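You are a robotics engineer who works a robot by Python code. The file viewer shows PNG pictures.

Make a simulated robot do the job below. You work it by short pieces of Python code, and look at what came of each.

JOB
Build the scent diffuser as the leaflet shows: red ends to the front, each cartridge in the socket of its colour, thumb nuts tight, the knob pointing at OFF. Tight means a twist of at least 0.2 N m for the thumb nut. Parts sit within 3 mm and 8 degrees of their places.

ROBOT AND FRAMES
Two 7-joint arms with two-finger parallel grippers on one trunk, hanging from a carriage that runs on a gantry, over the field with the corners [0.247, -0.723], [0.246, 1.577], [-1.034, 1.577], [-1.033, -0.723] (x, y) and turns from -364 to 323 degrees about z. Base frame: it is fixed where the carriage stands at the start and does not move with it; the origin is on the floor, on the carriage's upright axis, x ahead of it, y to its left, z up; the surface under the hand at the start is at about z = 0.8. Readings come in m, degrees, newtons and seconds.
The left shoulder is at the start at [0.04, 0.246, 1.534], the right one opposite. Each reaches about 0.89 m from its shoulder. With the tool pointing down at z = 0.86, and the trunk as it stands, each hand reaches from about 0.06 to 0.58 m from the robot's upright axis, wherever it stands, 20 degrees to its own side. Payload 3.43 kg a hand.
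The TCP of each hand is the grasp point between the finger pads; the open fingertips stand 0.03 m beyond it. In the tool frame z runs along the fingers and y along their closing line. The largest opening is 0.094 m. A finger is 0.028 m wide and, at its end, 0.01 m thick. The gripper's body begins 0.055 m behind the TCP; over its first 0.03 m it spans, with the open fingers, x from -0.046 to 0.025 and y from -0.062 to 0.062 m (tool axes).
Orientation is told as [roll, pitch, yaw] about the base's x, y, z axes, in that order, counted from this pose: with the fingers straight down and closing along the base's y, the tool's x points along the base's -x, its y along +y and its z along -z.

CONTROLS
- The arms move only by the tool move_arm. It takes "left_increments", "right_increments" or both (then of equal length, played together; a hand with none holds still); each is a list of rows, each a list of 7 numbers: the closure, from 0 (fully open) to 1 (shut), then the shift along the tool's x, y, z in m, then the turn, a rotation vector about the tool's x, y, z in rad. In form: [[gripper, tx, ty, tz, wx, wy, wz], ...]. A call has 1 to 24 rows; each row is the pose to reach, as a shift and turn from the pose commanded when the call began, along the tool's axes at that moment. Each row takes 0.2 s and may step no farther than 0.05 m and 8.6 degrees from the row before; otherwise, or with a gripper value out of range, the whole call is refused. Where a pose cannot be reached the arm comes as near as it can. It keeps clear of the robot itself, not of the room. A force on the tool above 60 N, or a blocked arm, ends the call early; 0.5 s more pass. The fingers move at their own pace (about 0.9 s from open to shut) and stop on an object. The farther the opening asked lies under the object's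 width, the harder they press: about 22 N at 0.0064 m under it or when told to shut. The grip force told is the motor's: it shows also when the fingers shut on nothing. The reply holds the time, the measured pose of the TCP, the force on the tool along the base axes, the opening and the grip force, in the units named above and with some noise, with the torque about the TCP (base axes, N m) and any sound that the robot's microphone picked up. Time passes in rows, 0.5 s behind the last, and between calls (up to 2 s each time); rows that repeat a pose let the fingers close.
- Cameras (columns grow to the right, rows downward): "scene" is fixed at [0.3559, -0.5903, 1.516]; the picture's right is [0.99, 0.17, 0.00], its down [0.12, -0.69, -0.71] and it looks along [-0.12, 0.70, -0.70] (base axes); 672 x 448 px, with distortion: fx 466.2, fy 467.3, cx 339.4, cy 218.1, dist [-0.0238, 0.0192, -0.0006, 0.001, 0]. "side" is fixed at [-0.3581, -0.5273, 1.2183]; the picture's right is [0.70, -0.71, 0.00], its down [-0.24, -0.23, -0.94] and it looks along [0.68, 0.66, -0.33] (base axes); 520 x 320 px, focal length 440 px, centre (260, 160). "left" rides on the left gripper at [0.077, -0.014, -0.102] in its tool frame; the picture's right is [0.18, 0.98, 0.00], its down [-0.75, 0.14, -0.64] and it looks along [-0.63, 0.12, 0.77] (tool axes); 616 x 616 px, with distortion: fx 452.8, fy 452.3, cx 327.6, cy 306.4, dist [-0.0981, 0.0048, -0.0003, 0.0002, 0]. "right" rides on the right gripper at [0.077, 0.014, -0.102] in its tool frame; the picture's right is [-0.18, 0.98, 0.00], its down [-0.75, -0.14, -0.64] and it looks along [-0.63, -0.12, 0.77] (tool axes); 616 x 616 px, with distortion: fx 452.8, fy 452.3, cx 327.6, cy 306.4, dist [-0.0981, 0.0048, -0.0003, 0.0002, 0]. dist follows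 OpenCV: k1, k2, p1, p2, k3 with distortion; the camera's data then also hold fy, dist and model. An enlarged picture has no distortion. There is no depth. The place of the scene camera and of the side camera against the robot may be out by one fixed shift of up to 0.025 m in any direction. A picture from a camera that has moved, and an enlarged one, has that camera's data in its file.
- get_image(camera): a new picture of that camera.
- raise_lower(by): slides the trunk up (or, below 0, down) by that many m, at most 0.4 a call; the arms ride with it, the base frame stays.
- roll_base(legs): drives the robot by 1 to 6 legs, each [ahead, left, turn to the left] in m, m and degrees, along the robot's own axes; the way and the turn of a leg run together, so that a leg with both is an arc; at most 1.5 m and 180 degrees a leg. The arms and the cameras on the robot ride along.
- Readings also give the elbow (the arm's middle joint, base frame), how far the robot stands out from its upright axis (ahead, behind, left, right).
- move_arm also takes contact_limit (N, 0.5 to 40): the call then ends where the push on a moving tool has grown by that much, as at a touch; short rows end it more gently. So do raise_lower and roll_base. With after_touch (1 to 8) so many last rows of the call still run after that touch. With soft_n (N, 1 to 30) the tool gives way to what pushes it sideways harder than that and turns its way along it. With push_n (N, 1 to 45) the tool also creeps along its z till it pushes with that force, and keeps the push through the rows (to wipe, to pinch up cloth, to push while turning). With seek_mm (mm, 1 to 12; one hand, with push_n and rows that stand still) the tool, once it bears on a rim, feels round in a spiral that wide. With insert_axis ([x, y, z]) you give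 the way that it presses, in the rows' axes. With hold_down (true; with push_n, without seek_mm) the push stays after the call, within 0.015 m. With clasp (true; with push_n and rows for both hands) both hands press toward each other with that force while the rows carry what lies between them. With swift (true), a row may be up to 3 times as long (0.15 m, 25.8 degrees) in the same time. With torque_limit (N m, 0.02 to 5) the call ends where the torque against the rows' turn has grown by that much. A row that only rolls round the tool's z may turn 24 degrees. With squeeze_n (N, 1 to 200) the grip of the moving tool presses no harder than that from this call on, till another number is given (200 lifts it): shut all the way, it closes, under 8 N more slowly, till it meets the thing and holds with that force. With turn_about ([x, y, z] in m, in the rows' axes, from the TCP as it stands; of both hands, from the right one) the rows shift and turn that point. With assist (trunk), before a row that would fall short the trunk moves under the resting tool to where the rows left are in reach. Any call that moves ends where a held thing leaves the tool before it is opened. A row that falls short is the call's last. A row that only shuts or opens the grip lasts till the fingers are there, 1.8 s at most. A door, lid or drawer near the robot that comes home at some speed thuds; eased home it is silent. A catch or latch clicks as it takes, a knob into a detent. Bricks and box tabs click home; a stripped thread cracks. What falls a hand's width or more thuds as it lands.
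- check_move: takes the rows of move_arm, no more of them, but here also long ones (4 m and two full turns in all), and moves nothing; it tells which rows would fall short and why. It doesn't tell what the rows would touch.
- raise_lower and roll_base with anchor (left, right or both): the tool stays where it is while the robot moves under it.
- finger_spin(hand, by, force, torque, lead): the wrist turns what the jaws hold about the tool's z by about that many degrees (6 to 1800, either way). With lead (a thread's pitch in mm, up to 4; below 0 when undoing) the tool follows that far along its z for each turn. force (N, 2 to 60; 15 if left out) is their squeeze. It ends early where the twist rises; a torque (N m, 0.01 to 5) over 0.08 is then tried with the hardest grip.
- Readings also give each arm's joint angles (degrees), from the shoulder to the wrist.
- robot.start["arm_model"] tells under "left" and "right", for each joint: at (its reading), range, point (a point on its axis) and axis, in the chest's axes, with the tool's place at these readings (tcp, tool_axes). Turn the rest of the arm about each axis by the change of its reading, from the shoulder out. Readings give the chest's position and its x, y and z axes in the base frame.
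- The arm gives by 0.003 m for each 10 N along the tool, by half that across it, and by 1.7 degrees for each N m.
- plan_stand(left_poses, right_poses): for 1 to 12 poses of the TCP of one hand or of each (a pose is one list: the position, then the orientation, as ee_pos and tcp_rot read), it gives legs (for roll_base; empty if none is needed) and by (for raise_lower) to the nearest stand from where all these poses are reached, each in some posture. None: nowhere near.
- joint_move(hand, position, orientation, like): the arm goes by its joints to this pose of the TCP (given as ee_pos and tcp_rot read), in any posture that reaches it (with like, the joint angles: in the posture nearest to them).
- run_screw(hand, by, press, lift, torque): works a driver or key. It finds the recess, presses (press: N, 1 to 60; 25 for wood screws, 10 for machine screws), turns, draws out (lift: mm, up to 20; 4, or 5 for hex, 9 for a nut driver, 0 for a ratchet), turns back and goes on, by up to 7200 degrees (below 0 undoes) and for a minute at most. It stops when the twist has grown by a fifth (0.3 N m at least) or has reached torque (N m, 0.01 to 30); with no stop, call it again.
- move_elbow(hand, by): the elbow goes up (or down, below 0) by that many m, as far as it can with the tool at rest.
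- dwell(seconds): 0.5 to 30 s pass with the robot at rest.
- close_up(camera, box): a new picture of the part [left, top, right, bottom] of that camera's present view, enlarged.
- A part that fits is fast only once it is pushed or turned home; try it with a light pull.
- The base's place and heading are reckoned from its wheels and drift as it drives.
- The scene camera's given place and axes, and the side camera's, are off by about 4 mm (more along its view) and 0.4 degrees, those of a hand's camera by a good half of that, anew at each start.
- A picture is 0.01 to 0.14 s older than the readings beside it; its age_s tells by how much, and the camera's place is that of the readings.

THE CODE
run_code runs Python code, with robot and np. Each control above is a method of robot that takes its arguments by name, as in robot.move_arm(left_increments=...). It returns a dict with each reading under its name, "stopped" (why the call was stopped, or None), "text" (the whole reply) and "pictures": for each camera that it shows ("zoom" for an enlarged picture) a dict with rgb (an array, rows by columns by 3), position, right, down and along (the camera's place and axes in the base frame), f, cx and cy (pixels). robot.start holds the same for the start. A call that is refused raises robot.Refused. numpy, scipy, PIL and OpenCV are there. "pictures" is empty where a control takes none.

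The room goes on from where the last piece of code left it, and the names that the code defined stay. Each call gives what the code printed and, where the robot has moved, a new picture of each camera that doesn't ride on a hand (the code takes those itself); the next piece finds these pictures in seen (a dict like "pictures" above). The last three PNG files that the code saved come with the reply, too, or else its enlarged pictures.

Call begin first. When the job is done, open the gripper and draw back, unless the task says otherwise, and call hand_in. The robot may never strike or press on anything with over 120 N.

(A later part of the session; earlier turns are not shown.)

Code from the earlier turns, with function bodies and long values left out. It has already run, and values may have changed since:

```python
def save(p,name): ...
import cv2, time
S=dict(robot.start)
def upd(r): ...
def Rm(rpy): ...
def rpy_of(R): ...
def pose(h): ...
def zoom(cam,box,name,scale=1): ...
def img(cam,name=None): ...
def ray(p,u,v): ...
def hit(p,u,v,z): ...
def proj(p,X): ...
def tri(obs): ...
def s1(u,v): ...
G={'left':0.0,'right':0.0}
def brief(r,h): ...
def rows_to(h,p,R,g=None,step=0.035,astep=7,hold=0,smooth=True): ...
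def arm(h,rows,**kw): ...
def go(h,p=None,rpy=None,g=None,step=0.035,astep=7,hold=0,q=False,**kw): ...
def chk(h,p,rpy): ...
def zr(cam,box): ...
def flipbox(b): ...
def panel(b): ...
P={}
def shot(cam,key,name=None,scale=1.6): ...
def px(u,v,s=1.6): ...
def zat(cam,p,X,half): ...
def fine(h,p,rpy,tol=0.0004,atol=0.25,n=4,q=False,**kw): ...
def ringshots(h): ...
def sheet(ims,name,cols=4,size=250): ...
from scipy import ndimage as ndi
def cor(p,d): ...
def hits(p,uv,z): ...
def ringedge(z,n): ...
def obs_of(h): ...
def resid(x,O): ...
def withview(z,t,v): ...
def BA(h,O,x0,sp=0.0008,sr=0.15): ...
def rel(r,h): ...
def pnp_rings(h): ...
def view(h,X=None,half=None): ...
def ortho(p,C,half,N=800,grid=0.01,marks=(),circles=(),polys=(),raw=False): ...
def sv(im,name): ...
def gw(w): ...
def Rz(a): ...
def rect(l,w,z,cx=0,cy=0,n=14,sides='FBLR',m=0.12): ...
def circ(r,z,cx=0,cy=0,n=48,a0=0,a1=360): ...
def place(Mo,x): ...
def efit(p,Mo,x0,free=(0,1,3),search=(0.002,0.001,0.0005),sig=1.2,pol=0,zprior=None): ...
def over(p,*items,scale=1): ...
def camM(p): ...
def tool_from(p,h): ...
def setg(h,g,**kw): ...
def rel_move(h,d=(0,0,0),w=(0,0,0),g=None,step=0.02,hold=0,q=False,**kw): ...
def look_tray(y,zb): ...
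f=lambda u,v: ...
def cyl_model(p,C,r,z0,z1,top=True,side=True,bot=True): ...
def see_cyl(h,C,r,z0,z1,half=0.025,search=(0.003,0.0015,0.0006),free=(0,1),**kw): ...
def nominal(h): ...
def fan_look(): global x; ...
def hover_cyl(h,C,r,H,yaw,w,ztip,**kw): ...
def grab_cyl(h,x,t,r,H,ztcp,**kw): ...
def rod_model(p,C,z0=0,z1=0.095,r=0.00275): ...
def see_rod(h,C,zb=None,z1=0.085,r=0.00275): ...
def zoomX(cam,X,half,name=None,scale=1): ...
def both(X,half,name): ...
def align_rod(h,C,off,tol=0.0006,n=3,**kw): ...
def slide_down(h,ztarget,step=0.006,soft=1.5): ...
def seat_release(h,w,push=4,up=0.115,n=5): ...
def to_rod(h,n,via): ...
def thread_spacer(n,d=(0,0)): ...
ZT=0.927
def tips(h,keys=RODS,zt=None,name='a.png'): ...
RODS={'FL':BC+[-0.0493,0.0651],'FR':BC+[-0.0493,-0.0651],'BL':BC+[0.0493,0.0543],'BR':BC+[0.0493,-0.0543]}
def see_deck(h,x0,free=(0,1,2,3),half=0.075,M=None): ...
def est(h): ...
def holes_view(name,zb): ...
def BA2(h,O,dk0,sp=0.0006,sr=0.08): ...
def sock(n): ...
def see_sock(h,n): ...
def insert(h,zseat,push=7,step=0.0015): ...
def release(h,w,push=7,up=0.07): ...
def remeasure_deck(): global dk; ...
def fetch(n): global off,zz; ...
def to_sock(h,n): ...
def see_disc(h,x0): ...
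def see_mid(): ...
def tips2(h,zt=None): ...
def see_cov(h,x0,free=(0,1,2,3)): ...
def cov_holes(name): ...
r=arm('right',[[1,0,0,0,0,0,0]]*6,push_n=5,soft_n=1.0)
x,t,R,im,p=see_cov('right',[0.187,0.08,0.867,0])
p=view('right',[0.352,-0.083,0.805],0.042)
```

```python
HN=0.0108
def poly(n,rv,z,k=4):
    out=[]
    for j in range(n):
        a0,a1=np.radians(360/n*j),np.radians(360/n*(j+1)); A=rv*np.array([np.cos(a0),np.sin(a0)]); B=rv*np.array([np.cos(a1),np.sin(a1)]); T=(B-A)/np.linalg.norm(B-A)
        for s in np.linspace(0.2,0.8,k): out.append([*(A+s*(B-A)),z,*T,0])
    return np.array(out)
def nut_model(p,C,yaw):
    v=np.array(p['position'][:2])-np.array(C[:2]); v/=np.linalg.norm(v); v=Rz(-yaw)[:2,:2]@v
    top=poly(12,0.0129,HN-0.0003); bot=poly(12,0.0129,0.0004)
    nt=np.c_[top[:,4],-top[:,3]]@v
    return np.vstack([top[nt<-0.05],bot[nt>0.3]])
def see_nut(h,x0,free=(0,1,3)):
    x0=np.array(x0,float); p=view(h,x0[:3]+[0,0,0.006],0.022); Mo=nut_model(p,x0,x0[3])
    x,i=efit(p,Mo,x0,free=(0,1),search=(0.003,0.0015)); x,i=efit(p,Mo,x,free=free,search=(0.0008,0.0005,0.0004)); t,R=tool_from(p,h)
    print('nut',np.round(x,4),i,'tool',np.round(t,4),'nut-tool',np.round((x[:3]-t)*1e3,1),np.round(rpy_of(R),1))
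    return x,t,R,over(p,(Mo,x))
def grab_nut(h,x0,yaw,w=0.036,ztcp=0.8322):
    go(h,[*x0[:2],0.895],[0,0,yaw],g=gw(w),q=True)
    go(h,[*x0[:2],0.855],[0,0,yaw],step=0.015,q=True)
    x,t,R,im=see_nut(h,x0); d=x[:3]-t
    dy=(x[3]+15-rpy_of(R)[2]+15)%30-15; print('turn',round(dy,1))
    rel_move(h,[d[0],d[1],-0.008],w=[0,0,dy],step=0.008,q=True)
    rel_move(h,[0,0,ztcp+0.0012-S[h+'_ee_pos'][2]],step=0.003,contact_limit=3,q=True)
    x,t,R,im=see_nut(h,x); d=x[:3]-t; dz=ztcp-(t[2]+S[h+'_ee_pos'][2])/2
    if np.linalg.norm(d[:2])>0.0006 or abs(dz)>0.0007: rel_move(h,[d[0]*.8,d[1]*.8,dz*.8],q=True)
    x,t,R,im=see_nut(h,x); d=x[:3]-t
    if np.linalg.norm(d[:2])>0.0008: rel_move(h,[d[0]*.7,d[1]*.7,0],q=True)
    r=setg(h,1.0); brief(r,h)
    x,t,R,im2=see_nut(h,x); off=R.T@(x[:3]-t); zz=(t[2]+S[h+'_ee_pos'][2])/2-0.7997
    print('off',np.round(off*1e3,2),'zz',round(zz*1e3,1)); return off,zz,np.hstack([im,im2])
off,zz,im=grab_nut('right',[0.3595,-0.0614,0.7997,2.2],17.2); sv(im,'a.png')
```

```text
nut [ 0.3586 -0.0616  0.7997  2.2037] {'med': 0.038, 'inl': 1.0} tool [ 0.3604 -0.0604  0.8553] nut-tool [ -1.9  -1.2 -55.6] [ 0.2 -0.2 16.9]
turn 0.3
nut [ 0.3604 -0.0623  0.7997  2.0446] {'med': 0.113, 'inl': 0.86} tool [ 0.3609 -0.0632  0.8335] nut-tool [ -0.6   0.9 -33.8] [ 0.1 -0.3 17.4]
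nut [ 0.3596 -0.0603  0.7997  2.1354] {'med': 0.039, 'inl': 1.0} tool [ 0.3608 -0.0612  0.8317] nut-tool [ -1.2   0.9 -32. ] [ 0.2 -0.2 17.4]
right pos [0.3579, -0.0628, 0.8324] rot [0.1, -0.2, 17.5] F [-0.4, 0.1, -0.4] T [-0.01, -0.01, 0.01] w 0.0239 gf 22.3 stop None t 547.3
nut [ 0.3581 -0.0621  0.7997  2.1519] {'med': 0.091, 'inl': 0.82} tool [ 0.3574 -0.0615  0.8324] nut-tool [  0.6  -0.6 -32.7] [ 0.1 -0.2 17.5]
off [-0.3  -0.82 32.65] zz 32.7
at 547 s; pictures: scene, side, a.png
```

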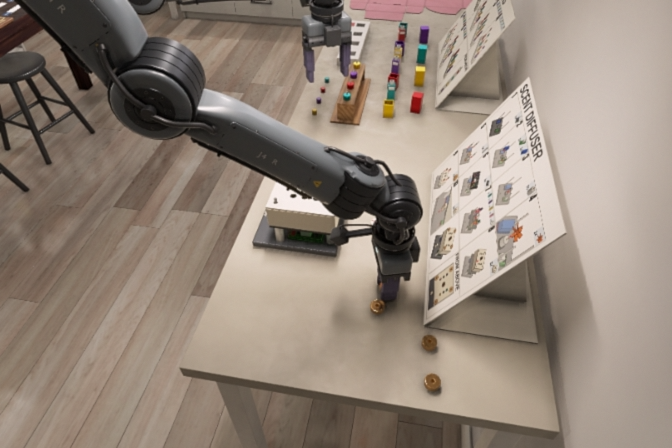

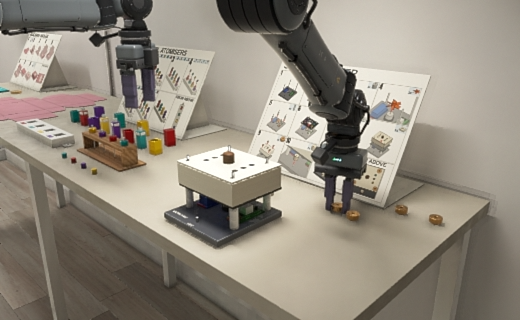

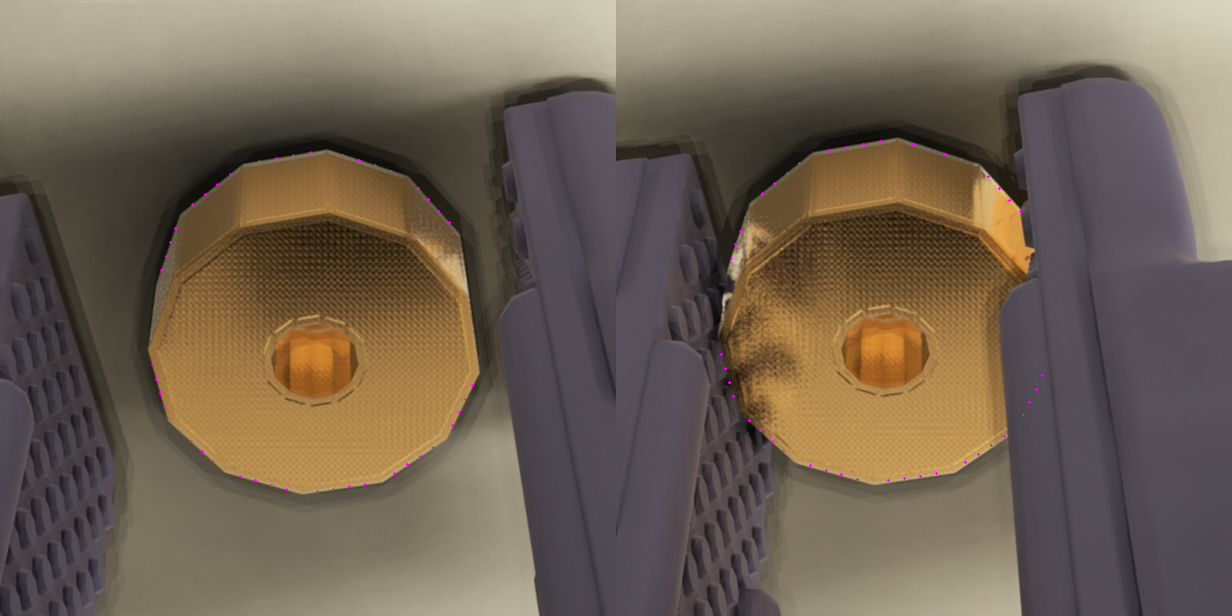

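```python
BCr=np.array([0.1868,0.0805])
RR_={'FL':BCr+[-0.0494,0.0651],'FR':BCr+[-0.0494,-0.0651],'BL':BCr+[0.0494,0.0543],'BR':BCr+[0.0494,-0.0543]}
def see_tip(h,n,show=None):
    X=np.r_[RR_[n],ZT]; p=view(h,X,0.012); best=None
    for dx in np.arange(-2,3)*0.0012:
        for dy in np.arange(-2,3)*0.0012:
            Mo=circ(0.00195,0,n=30); x0=np.array([X[0]+dx,X[1]+dy,ZT,0])
            try: x,i=efit(p,Mo,x0,free=(0,1),search=(0.0007,0.0003))
            except Exception: continue
            # edge strength
            g=p['rgb'].astype(float).mean(2); a=proj(p,place(circ(0.0017,0,n=30),x)[0]); b=proj(p,place(circ(0.0022,0,n=30),x)[0]); c=proj(p,place(circ(0.001,0,n=30),x)[0])
            s_=lambda uv: ndi.map_coordinates(g,[uv[:,1],uv[:,0]],order=1,mode='nearest')
            sc_=np.percentile(abs(s_(a)-s_(b)),30)-1.0*np.std(np.r_[s_(a),s_(c)])
            if best is None or sc_>best[0]: best=(sc_,x,i)
    _,x,i=best; t,R=tool_from(p,h); d=x[:3]-(t+R@off)
    print('tip',np.round(x[:2],4),i,round(best[0],1),'tool',np.round(t,4),'miss',np.round(d*1e3,2),np.round(rpy_of(R),1))
    return d,ortho(p,X,0.008,N=448,grid=0.002,circles=[(*x[:2],0.00195)])
def nut_to(h,n,yaw):
    rel_move(h,[-0.002,0,0.02],step=0.01,q=True)
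    p0=np.array(S[h+'_ee_pos']); y0=S[h+'_tcp_rot'][2]
    go(h,[min(p0[0],0.36),p0[1],0.93],[0,0,y0],q=True)
    go(h,[0.31,max(p0[1],-0.1),1.0],[0,0,yaw/2],q=True)
    go(h,[*RR_[n],1.0],[0,0,yaw],q=True)
    fine(h,np.r_[RR_[n],0.995],[0,0,yaw],tol=0.0012,atol=0.3,n=2)
nut_to('right','BR',135); print(S['right_joint angles'])
d,im=see_tip('right','BR'); sv(np.hstack([im,cv2.resize(img('right')['rgb'],(448,448))]),'a.png')
```

```text
right pos [0.2352, 0.0273, 0.9954] rot [-0.2, 0.0, 134.9] F [-0.3, -0.6, -0.1] T [0.03, 0.01, -0.01] w 0.0241 gf 21.4 stop None t 555.1
[-1.2, -5.3, -15.3, 93.9, -53.6, -96.6, -66.2]
tip [0.2339 0.0273] {'med': 0.095, 'inl': 0.73} 0.1 tool [0.2367 0.0262 0.9955] miss [ -3.17   0.36 -35.82] [-1.000e-01  0.000e+00  1.349e+02]
at 555 s; pictures: scene, side, a.png
```

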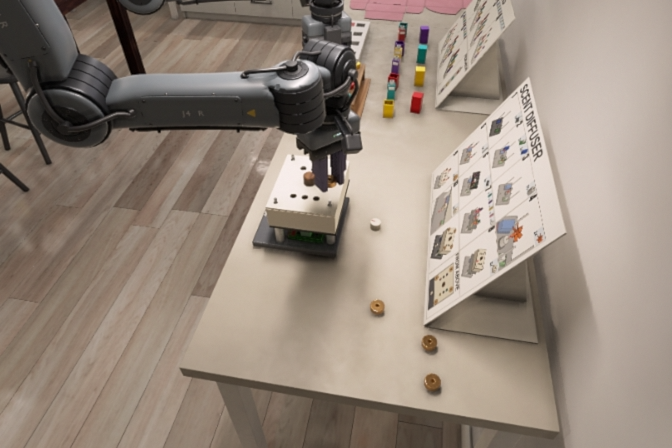

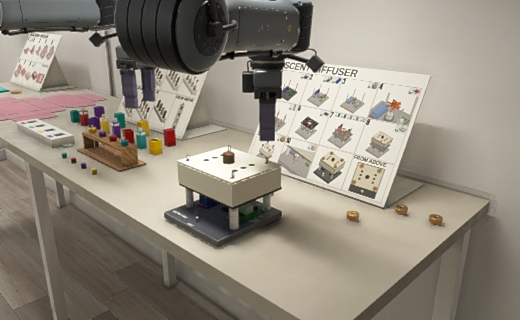

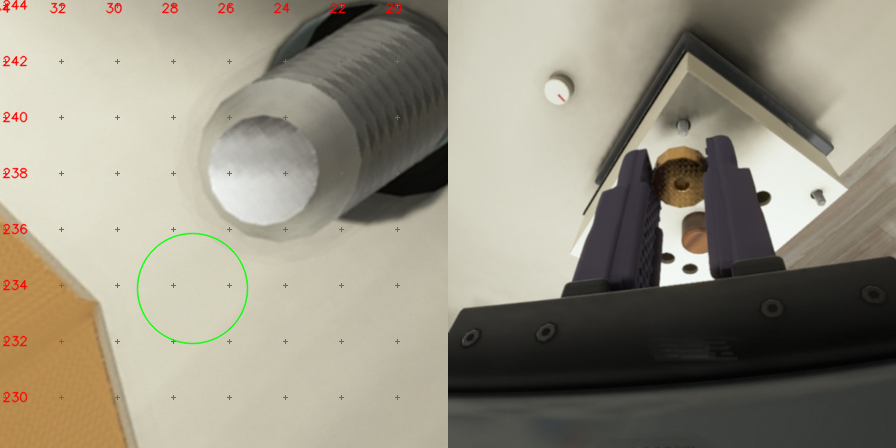

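```python
rel_move('right',[0.001,-0.002,-0.030],step=0.006,contact_limit=3)
t,R=est('right'); print(t)
both([*RR_['BR'],ZT+0.003],0.018,'a.png')
p=view('right',[*RR_['BR'],0.92],0.025); sv(p['rgb'],'b.png')
```

```text
right pos [0.237, 0.0256, 0.9653] rot [-0.2, 0.0, 134.9] F [0.0, 0.3, 0.2] T [0.0, 0.02, 0.02] w 0.0241 gf 21.9 stop None t 556.8
[0.2374663  0.02548316 0.96494005]
at 557 s; pictures: scene, side, a.png, b.png
```

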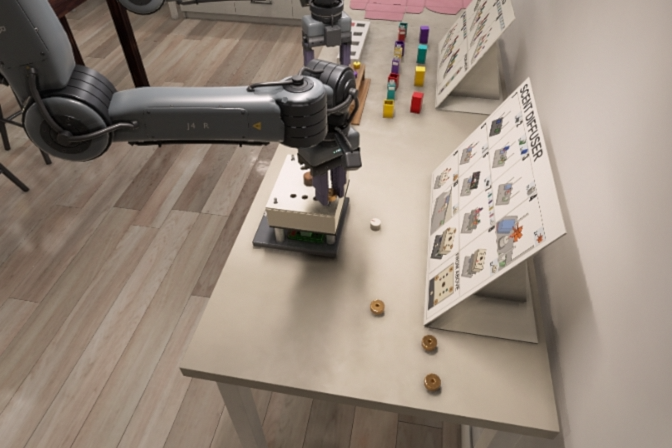

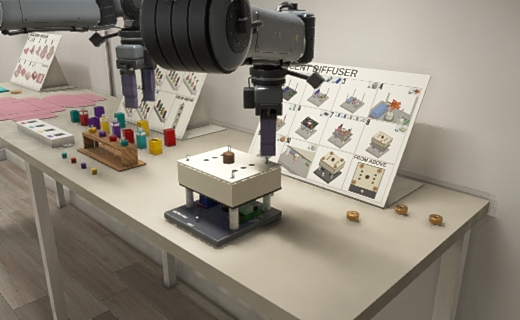

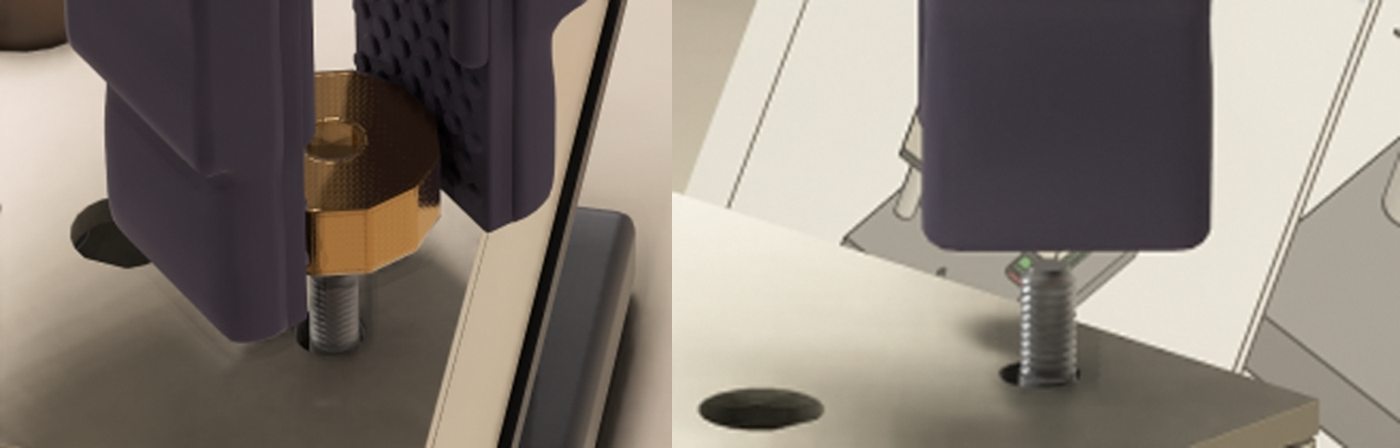

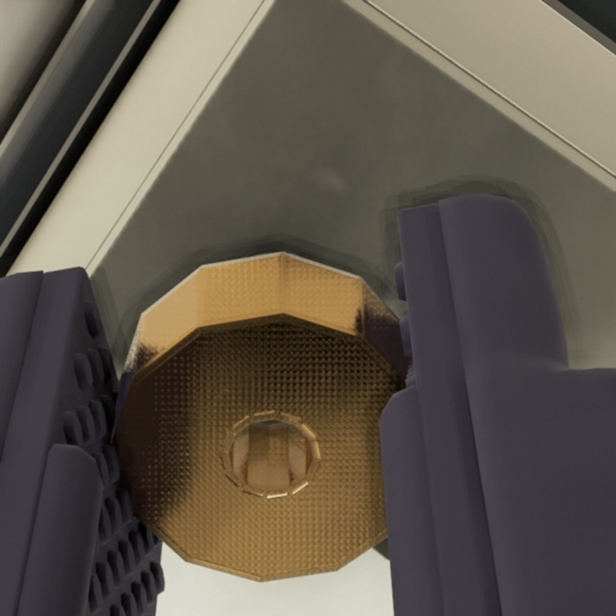

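```python
r=rel_move('right',[0,0,-0.010],step=0.0008,contact_limit=2.5)
t,R=est('right'); print(t,'nut bottom minus tip mm',(t[2]-zz-ZT)*1e3)
r=arm('right',[[1,0,0,0,0,0,0]]*6,push_n=4,soft_n=1.0); brief(r,'right'); print(r['right_mean force'])
t,R=est('right'); print(t,'nut bottom minus tip mm',(t[2]-zz-ZT)*1e3)
both([*RR_['BR'],ZT+0.003],0.018,'a.png')
p=view('right',[*RR_['BR'],0.92],0.025); sv(p['rgb'],'b.png')
```

```text
right pos [0.239, 0.0253, 0.9596] rot [-0.2, 0.0, 134.9] F [-0.4, 0.0, -1.5] T [0.01, 0.01, 0.04] w 0.0241 gf 22.7 stop stopped in row 12 (right hand): the force on the tool changed by as much as was asked; the commanded pose now lies on the row's line, as far along as the tool got t 559.8
    stopped in row 12 (right hand) the force on the tool changed by as much as was asked; the commanded pose now lies on the row's line, as far along as the tool got
[0.23944059 0.02533135 0.95951507] nut bottom minus tip mm -0.16009429316521384
right pos [0.2389, 0.0253, 0.9596] rot [-0.3, 0.1, 134.9] F [0.6, 0.4, 3.7] T [0.01, -0.04, 0.03] w 0.0241 gf 21.9 stop None t 561.1
[-0.28, -0.06, 3.27]
[0.23933568 0.0253078  0.95949068] nut bottom minus tip mm -0.18447903180318637
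at 561 s; pictures: scene, side, a.png, b.png
```

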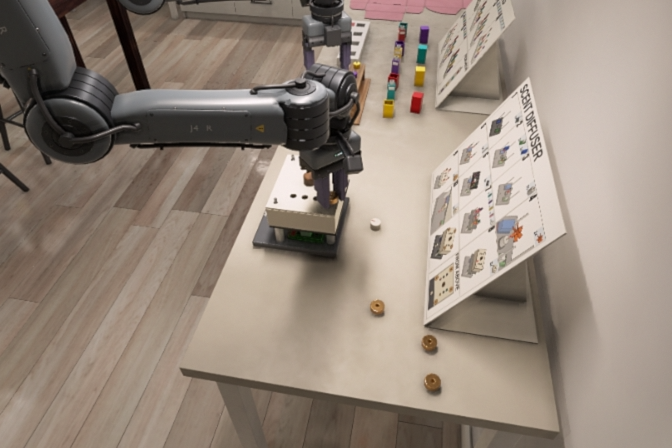

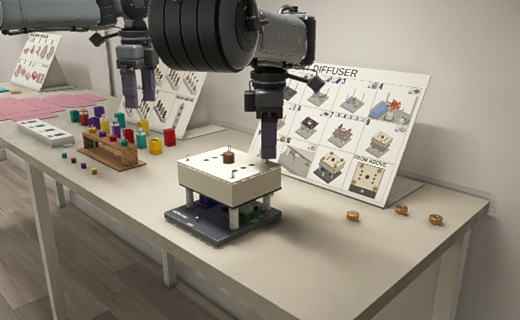

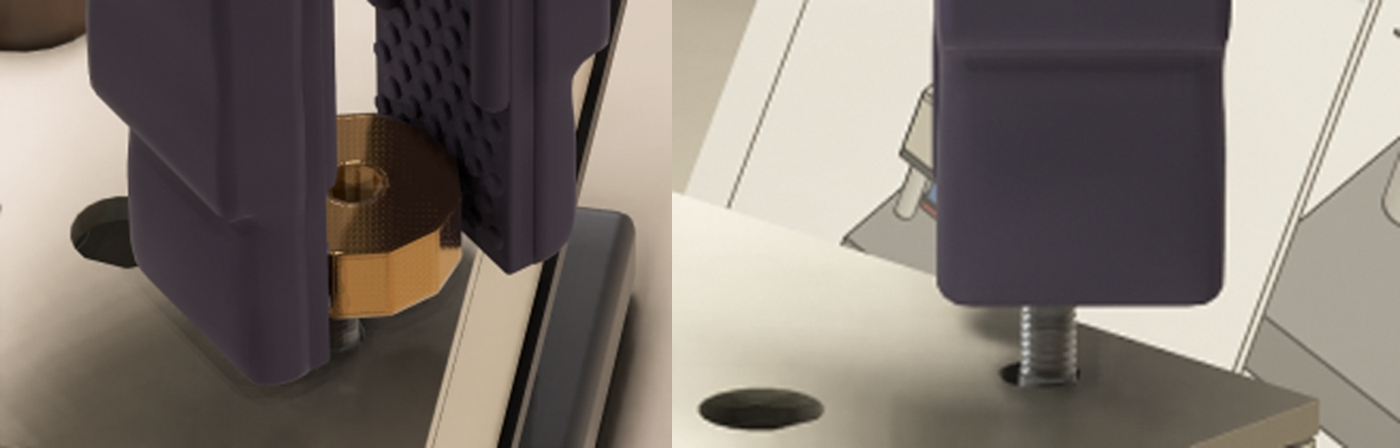

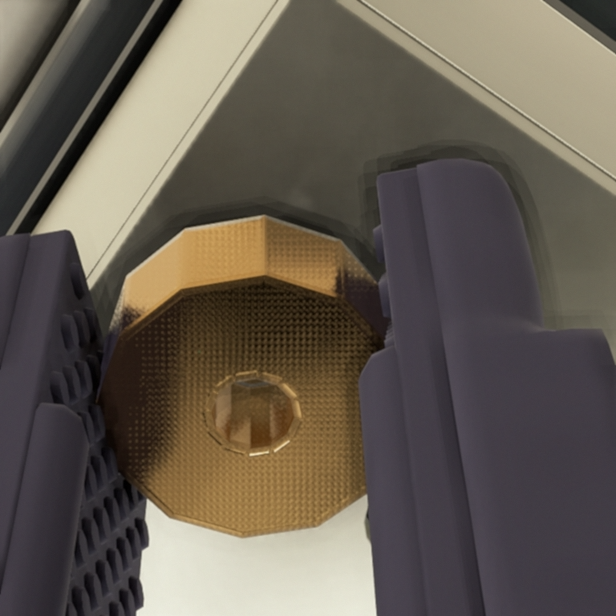

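```python
rel_move('right',[0,0,0.0025],q=True)
rel_move('right',[-0.0022,0.0008,0],q=True)
both([*RR_['BR'],ZT+0.003],0.018,'c.png')
r=arm('right',[[1,0,0,0,0,0,0]]*7,push_n=4,soft_n=1.0); brief(r,'right'); print(r['right_mean force'])
t,R=est('right'); print(t,'nut bottom minus tip mm',(t[2]-zz-ZT)*1e3)
both([*RR_['BR'],ZT+0.003],0.018,'a.png')
p=view('right',[*RR_['BR'],0.92],0.025); sv(p['rgb'],'b.png')
```

```text
right pos [0.2369, 0.0261, 0.9506] rot [-0.1, 0.0, 135.0] F [-0.6, 1.0, -1.7] T [0.05, 0.0, 0.01] w 0.0241 gf 21.8 stop None t 563.9
[-0.21, 0.79, -0.36]
[0.23622694 0.02615099 0.94986709] nut bottom minus tip mm -9.808069210507032
at 564 s; pictures: scene, side, c.png, a.png, b.png
```

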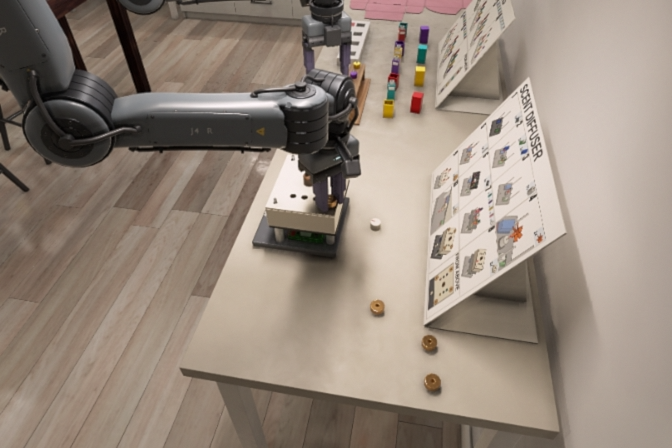

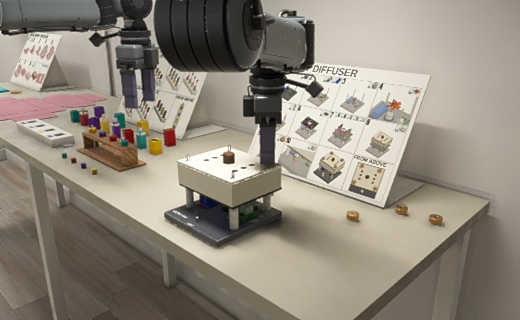

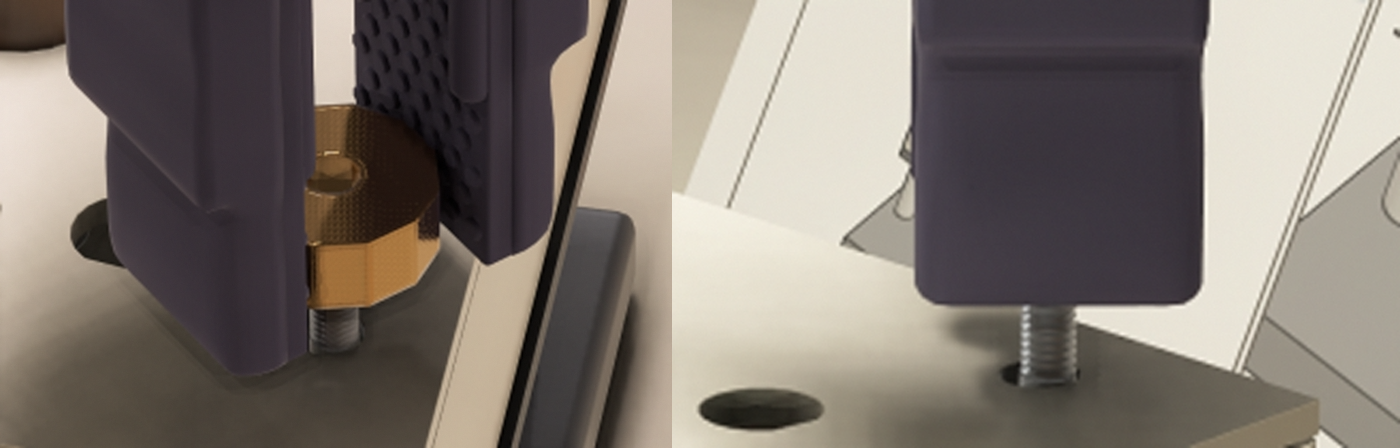

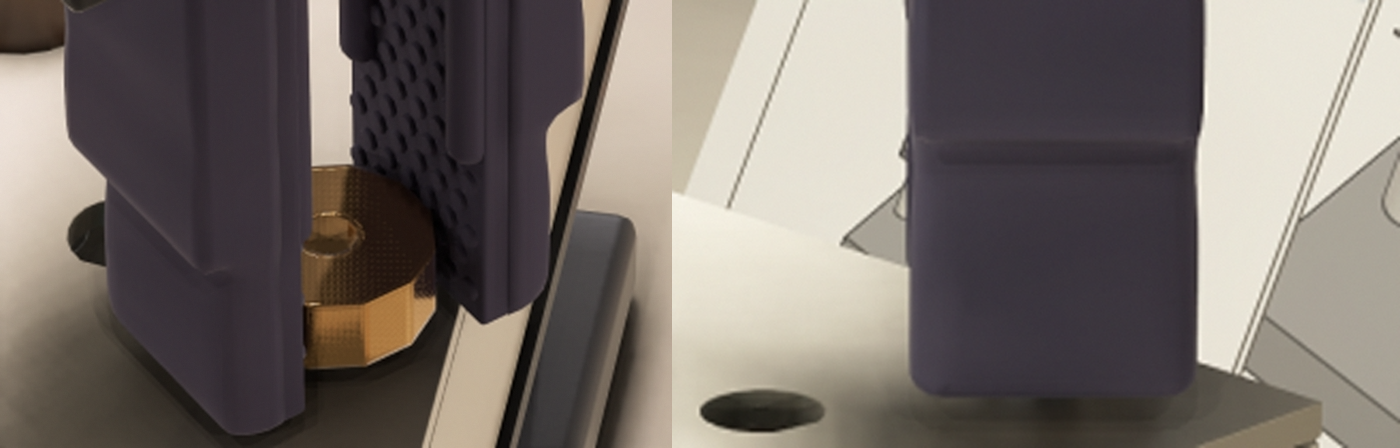

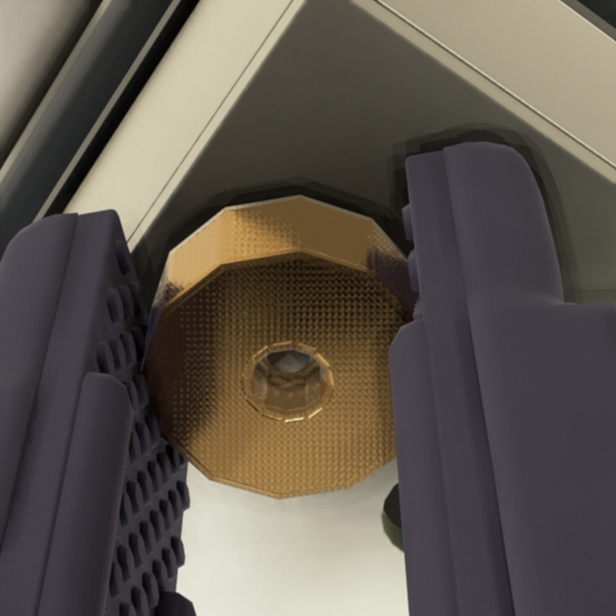

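```python
print(G, off, zz)
print(pose('right'))
```

```text
{'left': 0.25531914893617014, 'right': 1.0} [-0.00030354 -0.00081552  0.03264987] 0.03267516197443443
(array([0.2369, 0.0261, 0.9506]), array([[ 0.70710678, -0.7071057 ,  0.00123413],
       [-0.70710678, -0.7071057 ,  0.00123413],
       [ 0.        , -0.00174533, -0.99999848]]))
at 564 s; pictures: none, as the robot has not moved
```

```python
r=arm('right',[[1,0,0,0,0,0,0]]*6,push_n=4,soft_n=1.0); brief(r,'right'); print(r['text'])
both(np.r_[RR_['BR'],0.922],0.022,'a.png')
```

```text
right pos [0.2368, 0.0261, 0.9506] rot [-0.1, 0.0, 135.0] F [-0.2, -0.4, 6.2] T [-0.03, -0.01, -0.01] w 0.0239 gf 22.0 stop None t 565.3
time_s: 565.3
left_ee_pos: [0.1685, 0.3597, 1.0211]
left_tcp_rot: [-0.2, 0.1, -59.8]
left_force: [0.0, 0.5, 0.6]
left_mean force: [-0.07, 0.15, 0.13]
left_wrist_torque: [0.02, 0.0, 0.02]
left_gripper_width: 0.0703
left_gripper_force: 0.1
left_joint angles: [-19.5, -11.1, 17.8, 118.5, -31.8, -97.9, -48.9]
left_elbow: [-0.1763, 0.2764, 1.198]
right_ee_pos: [0.2368, 0.0261, 0.9506]
right_tcp_rot: [-0.1, 0.0, 135.0]
right_force: [-0.2, -0.4, 6.2]
right_mean force: [-1.2, 0.08, 3.16]
right_wrist_torque: [-0.03, -0.01, -0.01]
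right_gripper_width: 0.0239
right_gripper_force: 22.0
right_joint angles: [2.5, 1.7, -23.4, 86.2, -49.9, -86.5, -61.6]
right_elbow: [-0.0455, -0.1602, 1.1826]
right joints allow a turn about the tool's z of: [250.0, -210.0]
trunk travel left (down, up): [-0.757, 0.024]
robot x, y, heading: [-0.1309, 0.084, 0.2]
stands out: [0.432, 0.113, 0.361, 0.312]
chest position: [-0.1292, 0.0845, 1.5242]
chest axes: [[1.0, 0.0015, 0.0002], [-0.0015, 1.0, 0.0], [-0.0002, 0.0, 1.0]]
at 565 s; pictures: scene, side, a.png
```

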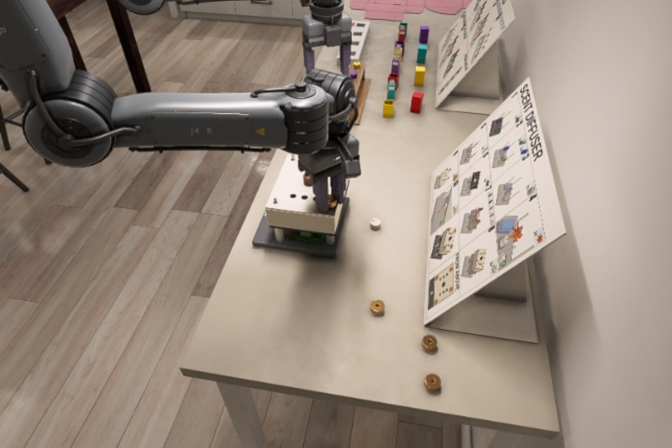

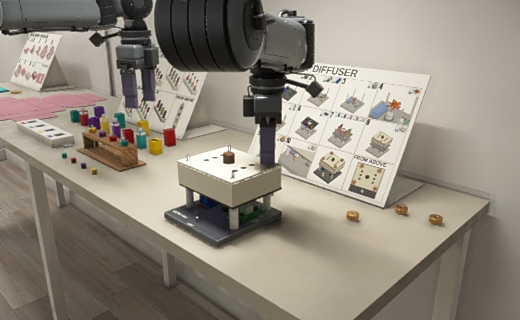

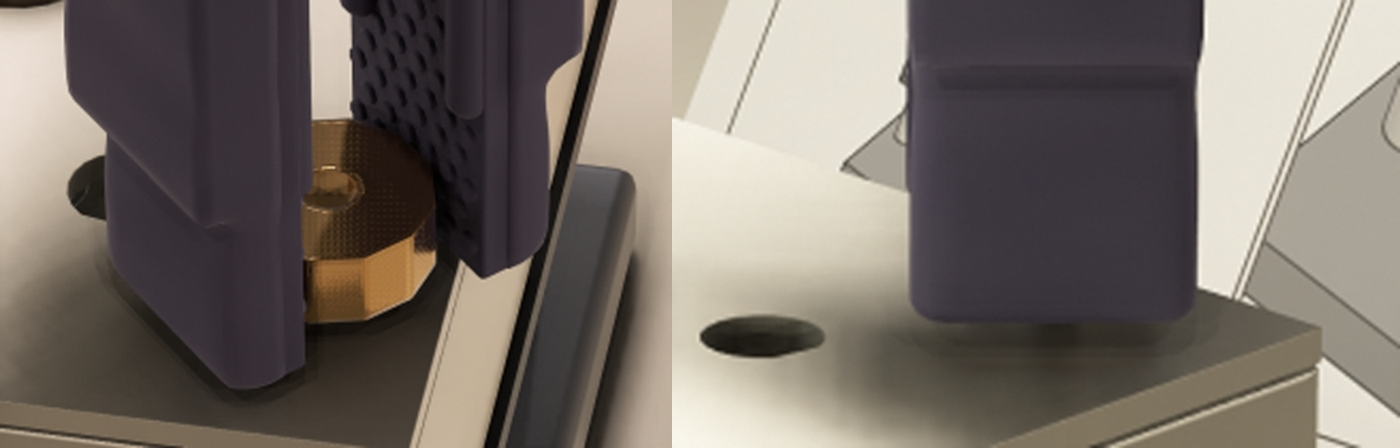

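```python
def twist(h,deg,per=10,**kw):
    n=int(np.ceil(abs(deg)/per))
    r=arm(h,[[1,0,0,0,0,0,np.radians(deg)*k/n] for k in range(1,n+1)],**kw); brief(r,h); return r
r=twist('right',110,push_n=4,torque_limit=0.2)
if not r['stopped']: r=twist('right',110,push_n=4,torque_limit=0.2)
both(np.r_[RR_['BR'],0.922],0.022,'a.png')
```

```text
right pos [0.2372, 0.026, 0.9503] rot [0.0, 0.0, 25.3] F [2.8, -0.6, 2.7] T [-0.05, 0.05, 0.01] w 0.0239 gf 21.9 stop None t 567.9
right pos [0.2358, 0.0259, 0.9491] rot [0.0, 0.0, -85.1] F [1.7, -0.8, 2.2] T [0.01, 0.02, 0.0] w 0.0239 gf 22.2 stop None t 570.5
at 571 s; pictures: scene, side, a.png
```

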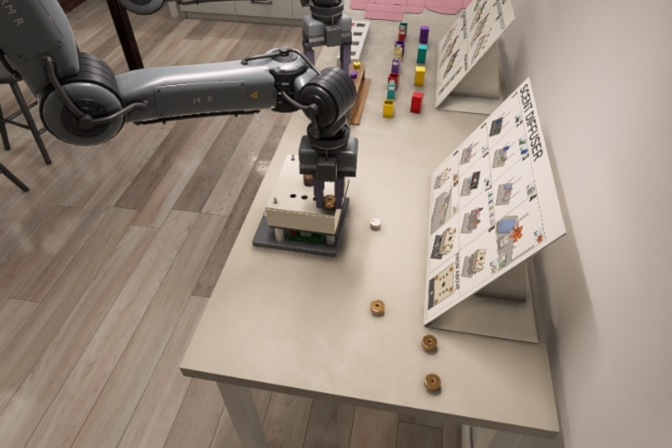

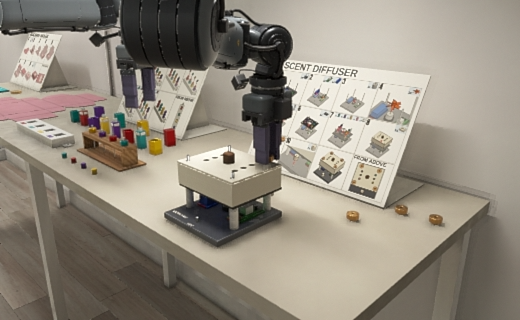

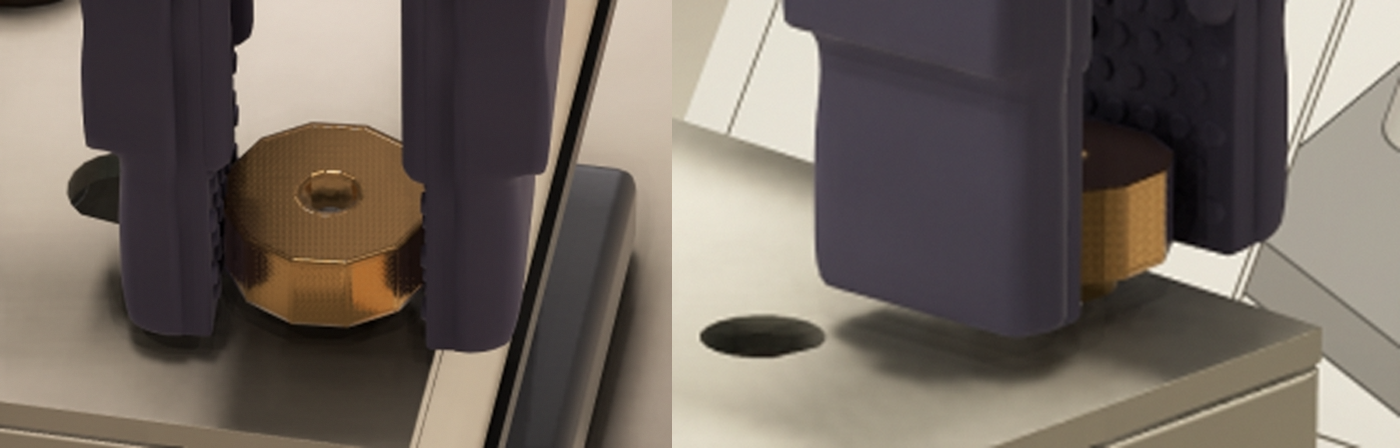

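```python
r=upd(robot.finger_spin(hand='right',by=720,force=20,torque=0.3,lead=1.0)); brief(r,'right'); print(r['text'])
both(np.r_[RR_['BR'],0.922],0.022,'a.png')
```

```text
right pos [0.2364, 0.0248, 0.9474] rot [-0.2, 0.5, -86.1] F [0.5, -0.2, -0.2] T [-0.02, 0.02, -0.03] w 0.0381 gf 0.1 stop None t 617.7
    fingers rolled 720.0
    strokes 5
time_s: 617.7
left_ee_pos: [0.1674, 0.3607, 1.0213]
left_tcp_rot: [-0.2, 0.1, -59.8]
left_force: [-0.6, 0.3, 0.4]
left_mean force: [-0.14, -0.04, 0.04]
left_wrist_torque: [0.0, -0.03, -0.02]
left_gripper_width: 0.0703
left_gripper_force: 0.1
left_joint angles: [-19.5, -11.1, 17.8, 118.5, -31.8, -97.9, -48.8]
left_elbow: [-0.1763, 0.2764, 1.198]
right_ee_pos: [0.2364, 0.0248, 0.9474]
right_tcp_rot: [-0.2, 0.5, -86.1]
right_force: [0.5, -0.2, -0.2]
right_mean force: [-0.21, 0.75, -0.05]
right_wrist_torque: [-0.02, 0.02, -0.03]
right_gripper_width: 0.0381
right_gripper_force: 0.1
right_joint angles: [-1.8, -1.5, -33.5, 88.2, 33.6, -87.1, 86.1]
right_elbow: [-0.0718, -0.1364, 1.1833]
trunk travel left (down, up): [-0.757, 0.024]
robot x, y, heading: [-0.1309, 0.084, 0.2]
stands out: [0.416, 0.113, 0.361, 0.313]
chest position: [-0.1293, 0.0845, 1.5244]
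chest axes: [[1.0, 0.0015, 0.0], [-0.0015, 1.0, 0.0], [0.0, 0.0, 1.0]]
fingers rolled: 720.0
strokes: 5
at 618 s; pictures: scene, side, a.png
```

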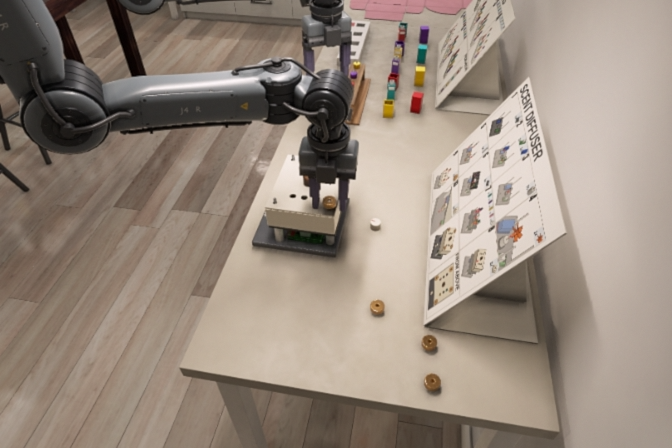

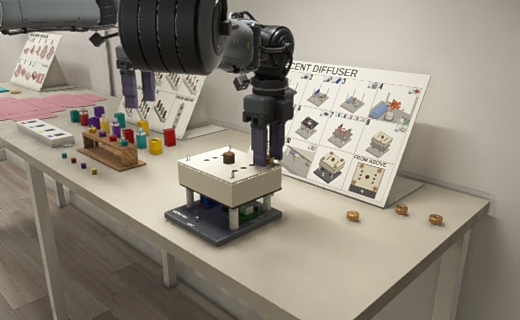

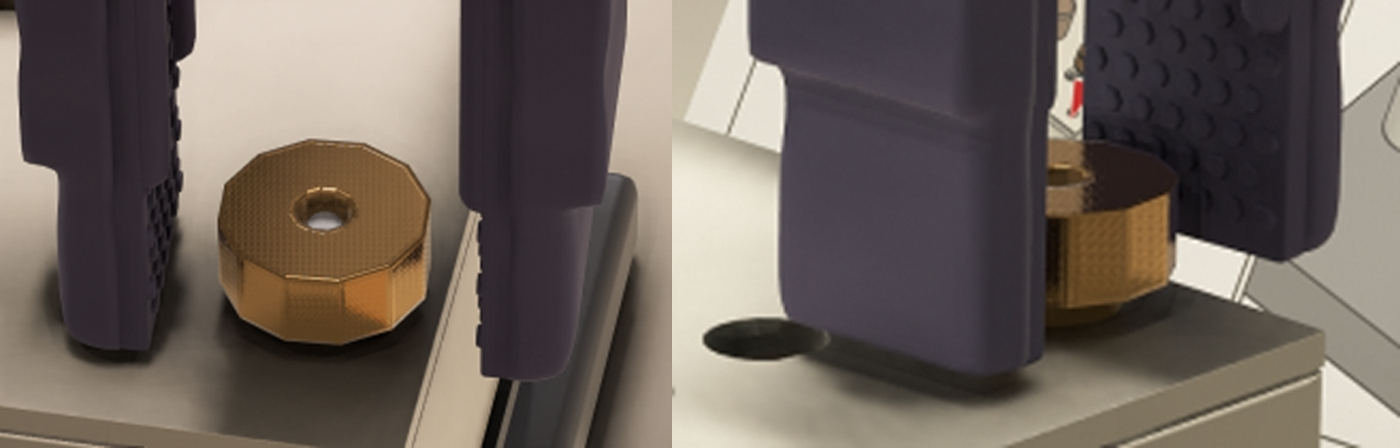

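```python
G['right']=gw(0.038)
rel_move('right',[0,0.0008,0.0028],q=True)
go('right',[0.2364,0.0258,0.9502],[0,0,-20],q=True)
fine('right',[0.2364,0.0258,0.9502],[0,0,45],tol=0.001,n=2)
both(np.r_[RR_['BR'],0.922],0.022,'a.png')
```

```text
right pos [0.2372, 0.0262, 0.9491] rot [-0.1, 0.4, 45.0] F [0.2, -0.3, 0.0] T [0.0, -0.03, 0.02] w 0.0381 gf 0.1 stop None t 623.5
at 623 s; pictures: scene, side, a.png
```

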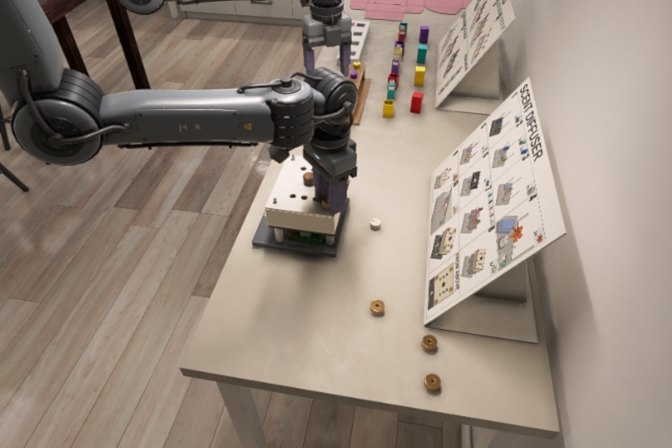

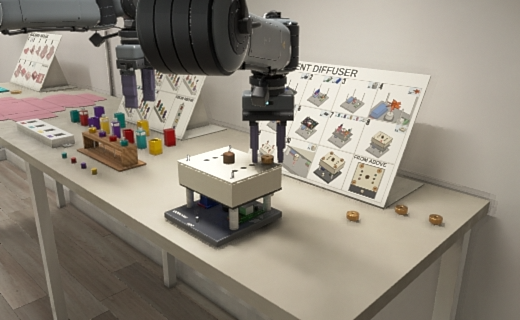

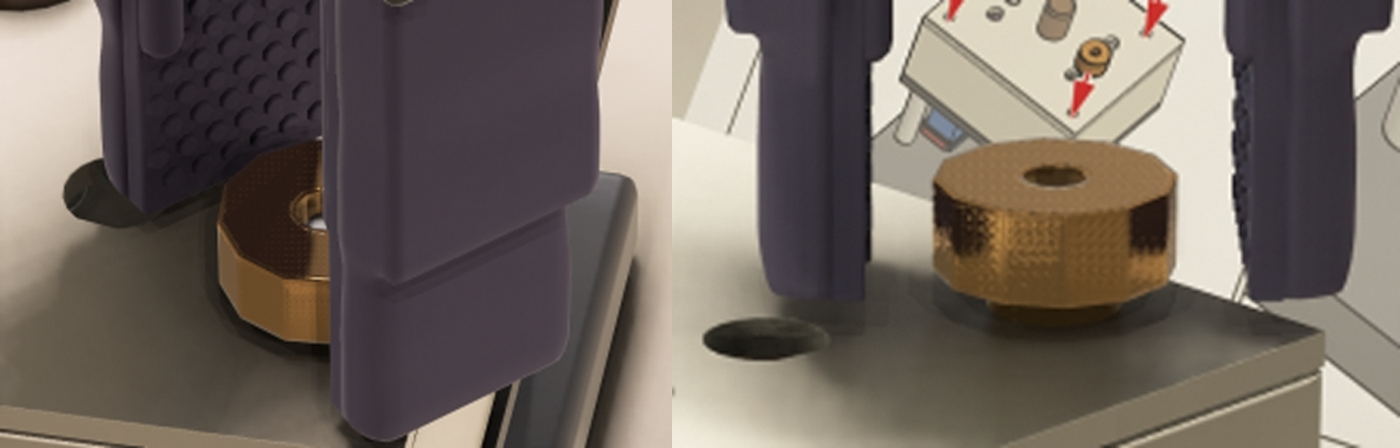

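```python
rel_move('right',[-0.0005,0,0.001],q=True)
r=upd(robot.finger_spin(hand='right',by=540,force=20,torque=0.3,lead=1.0)); brief(r,'right')
G['right']=gw(r['right_gripper_width'])
both(np.r_[RR_['BR'],0.922],0.022,'a.png')
```

```text
right pos [0.2367, 0.0248, 0.9499] rot [0.3, 0.3, 22.3] F [0.4, 0.2, 0.1] T [-0.02, 0.02, 0.0] w 0.0391 gf 0.1 stop it turns too hard, or the strokes slip, at about 0.25 N m t 647.6
    fingers rolled 183.0
    strokes 4
at 648 s; pictures: scene, side, a.png
```

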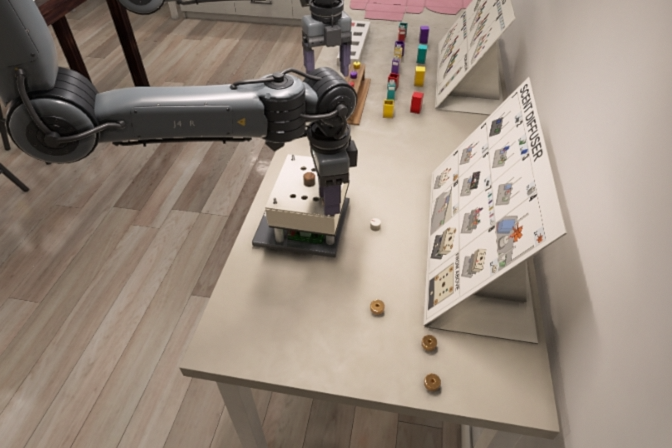

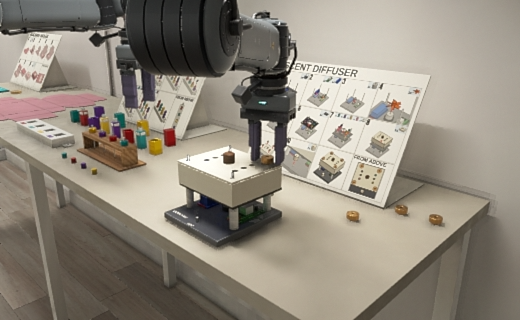

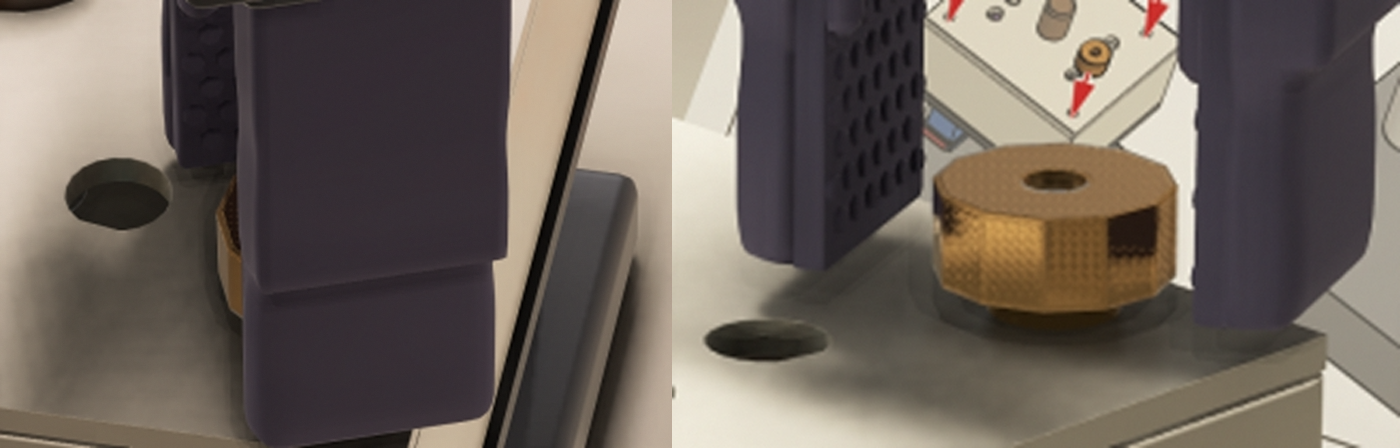

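```python
print(HN)
p=view('right',np.r_[RR_['BR'],0.927],0.022)
t,R=tool_from(p,'right'); print(t,rpy_of(R))
im=ortho(p,np.r_[RR_['BR'],0.9295],0.022,600)
sv(np.hstack([cv2.resize(p['rgb'],(600,600)),im]),'a.png')
```

```text
0.0108
[0.23676037 0.02552686 0.94950615] [ 0.29106253  0.16703973 22.37165863]
at 648 s; pictures: a.png
```

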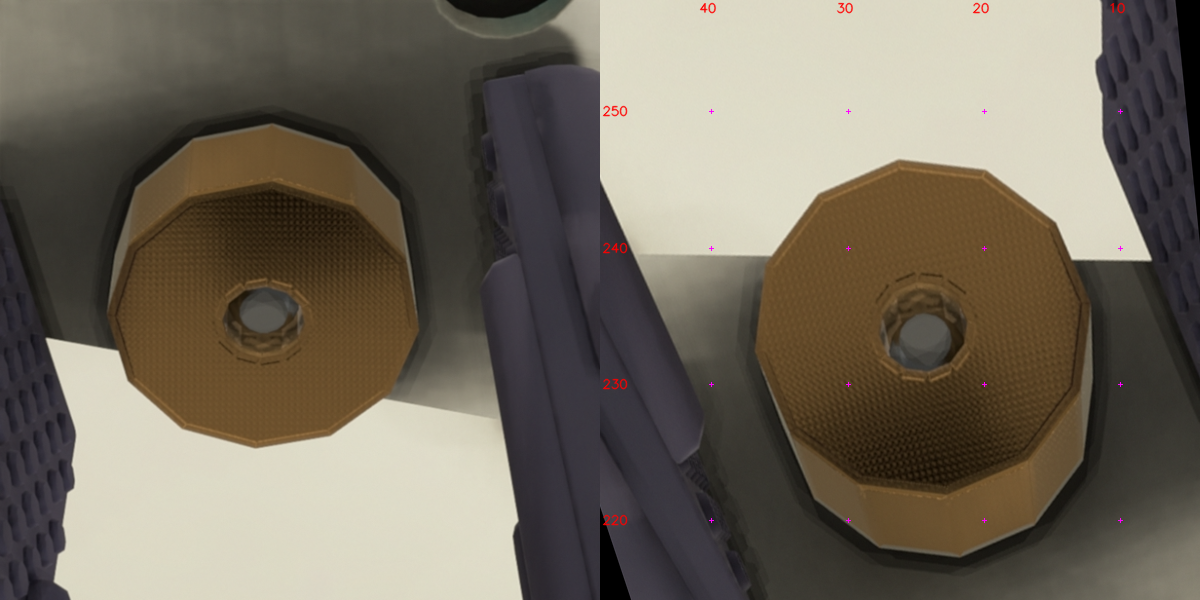

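```python
def tq(h,n=4):
    T=[];
    for i in range(n):
        r=upd(robot.dwell(seconds=0.5)); T.append(r[h+'_wrist_torque'])
    return np.mean(T,0)
T0=tq('right'); print('T0',T0)
r=arm('right',[[1,0,0,0,0,0,0]]*3,soft_n=1.0); brief(r,'right')
for k in range(5):
    r=twist('right',2.0,per=1.0)
    if abs(r['right_wrist_torque'][2]-T0[2])>0.27: break
print(tq('right'))
both(np.r_[RR_['BR'],0.922],0.022,'a.png')
```

```text
T0 [ 0.     -0.025  -0.0075]
right pos [0.2367, 0.0248, 0.9499] rot [0.3, 0.3, 22.3] F [-0.1, 0.2, -0.1] T [0.12, 0.07, -0.09] w 0.0242 gf 21.4 stop None t 650.9
right pos [0.2367, 0.0248, 0.9499] rot [0.3, 0.3, 21.1] F [1.2, -0.4, -0.5] T [-0.04, -0.06, 0.19] w 0.0243 gf 21.5 stop None t 651.5
right pos [0.2367, 0.0247, 0.9499] rot [0.3, 0.2, 19.3] F [-0.4, -0.1, 0.1] T [-0.05, 0.02, 0.23] w 0.0243 gf 22.2 stop None t 652.1
right pos [0.2367, 0.0247, 0.9499] rot [0.3, 0.1, 16.9] F [1.6, -0.6, 0.0] T [-0.02, -0.03, 0.22] w 0.0243 gf 21.8 stop None t 652.7
right pos [0.2366, 0.0247, 0.9499] rot [0.2, 0.1, 15.3] F [1.2, -0.1, -0.2] T [0.05, 0.0, 0.25] w 0.0243 gf 22.0 stop None t 653.3
right pos [0.2366, 0.0248, 0.9499] rot [0.1, 0.1, 13.1] F [1.3, -2.1, 1.1] T [0.0, 0.0, 0.24] w 0.0243 gf 21.9 stop None t 653.9
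[0.0325 0.0125 0.0275]
at 656 s; pictures: scene, side, a.png
```

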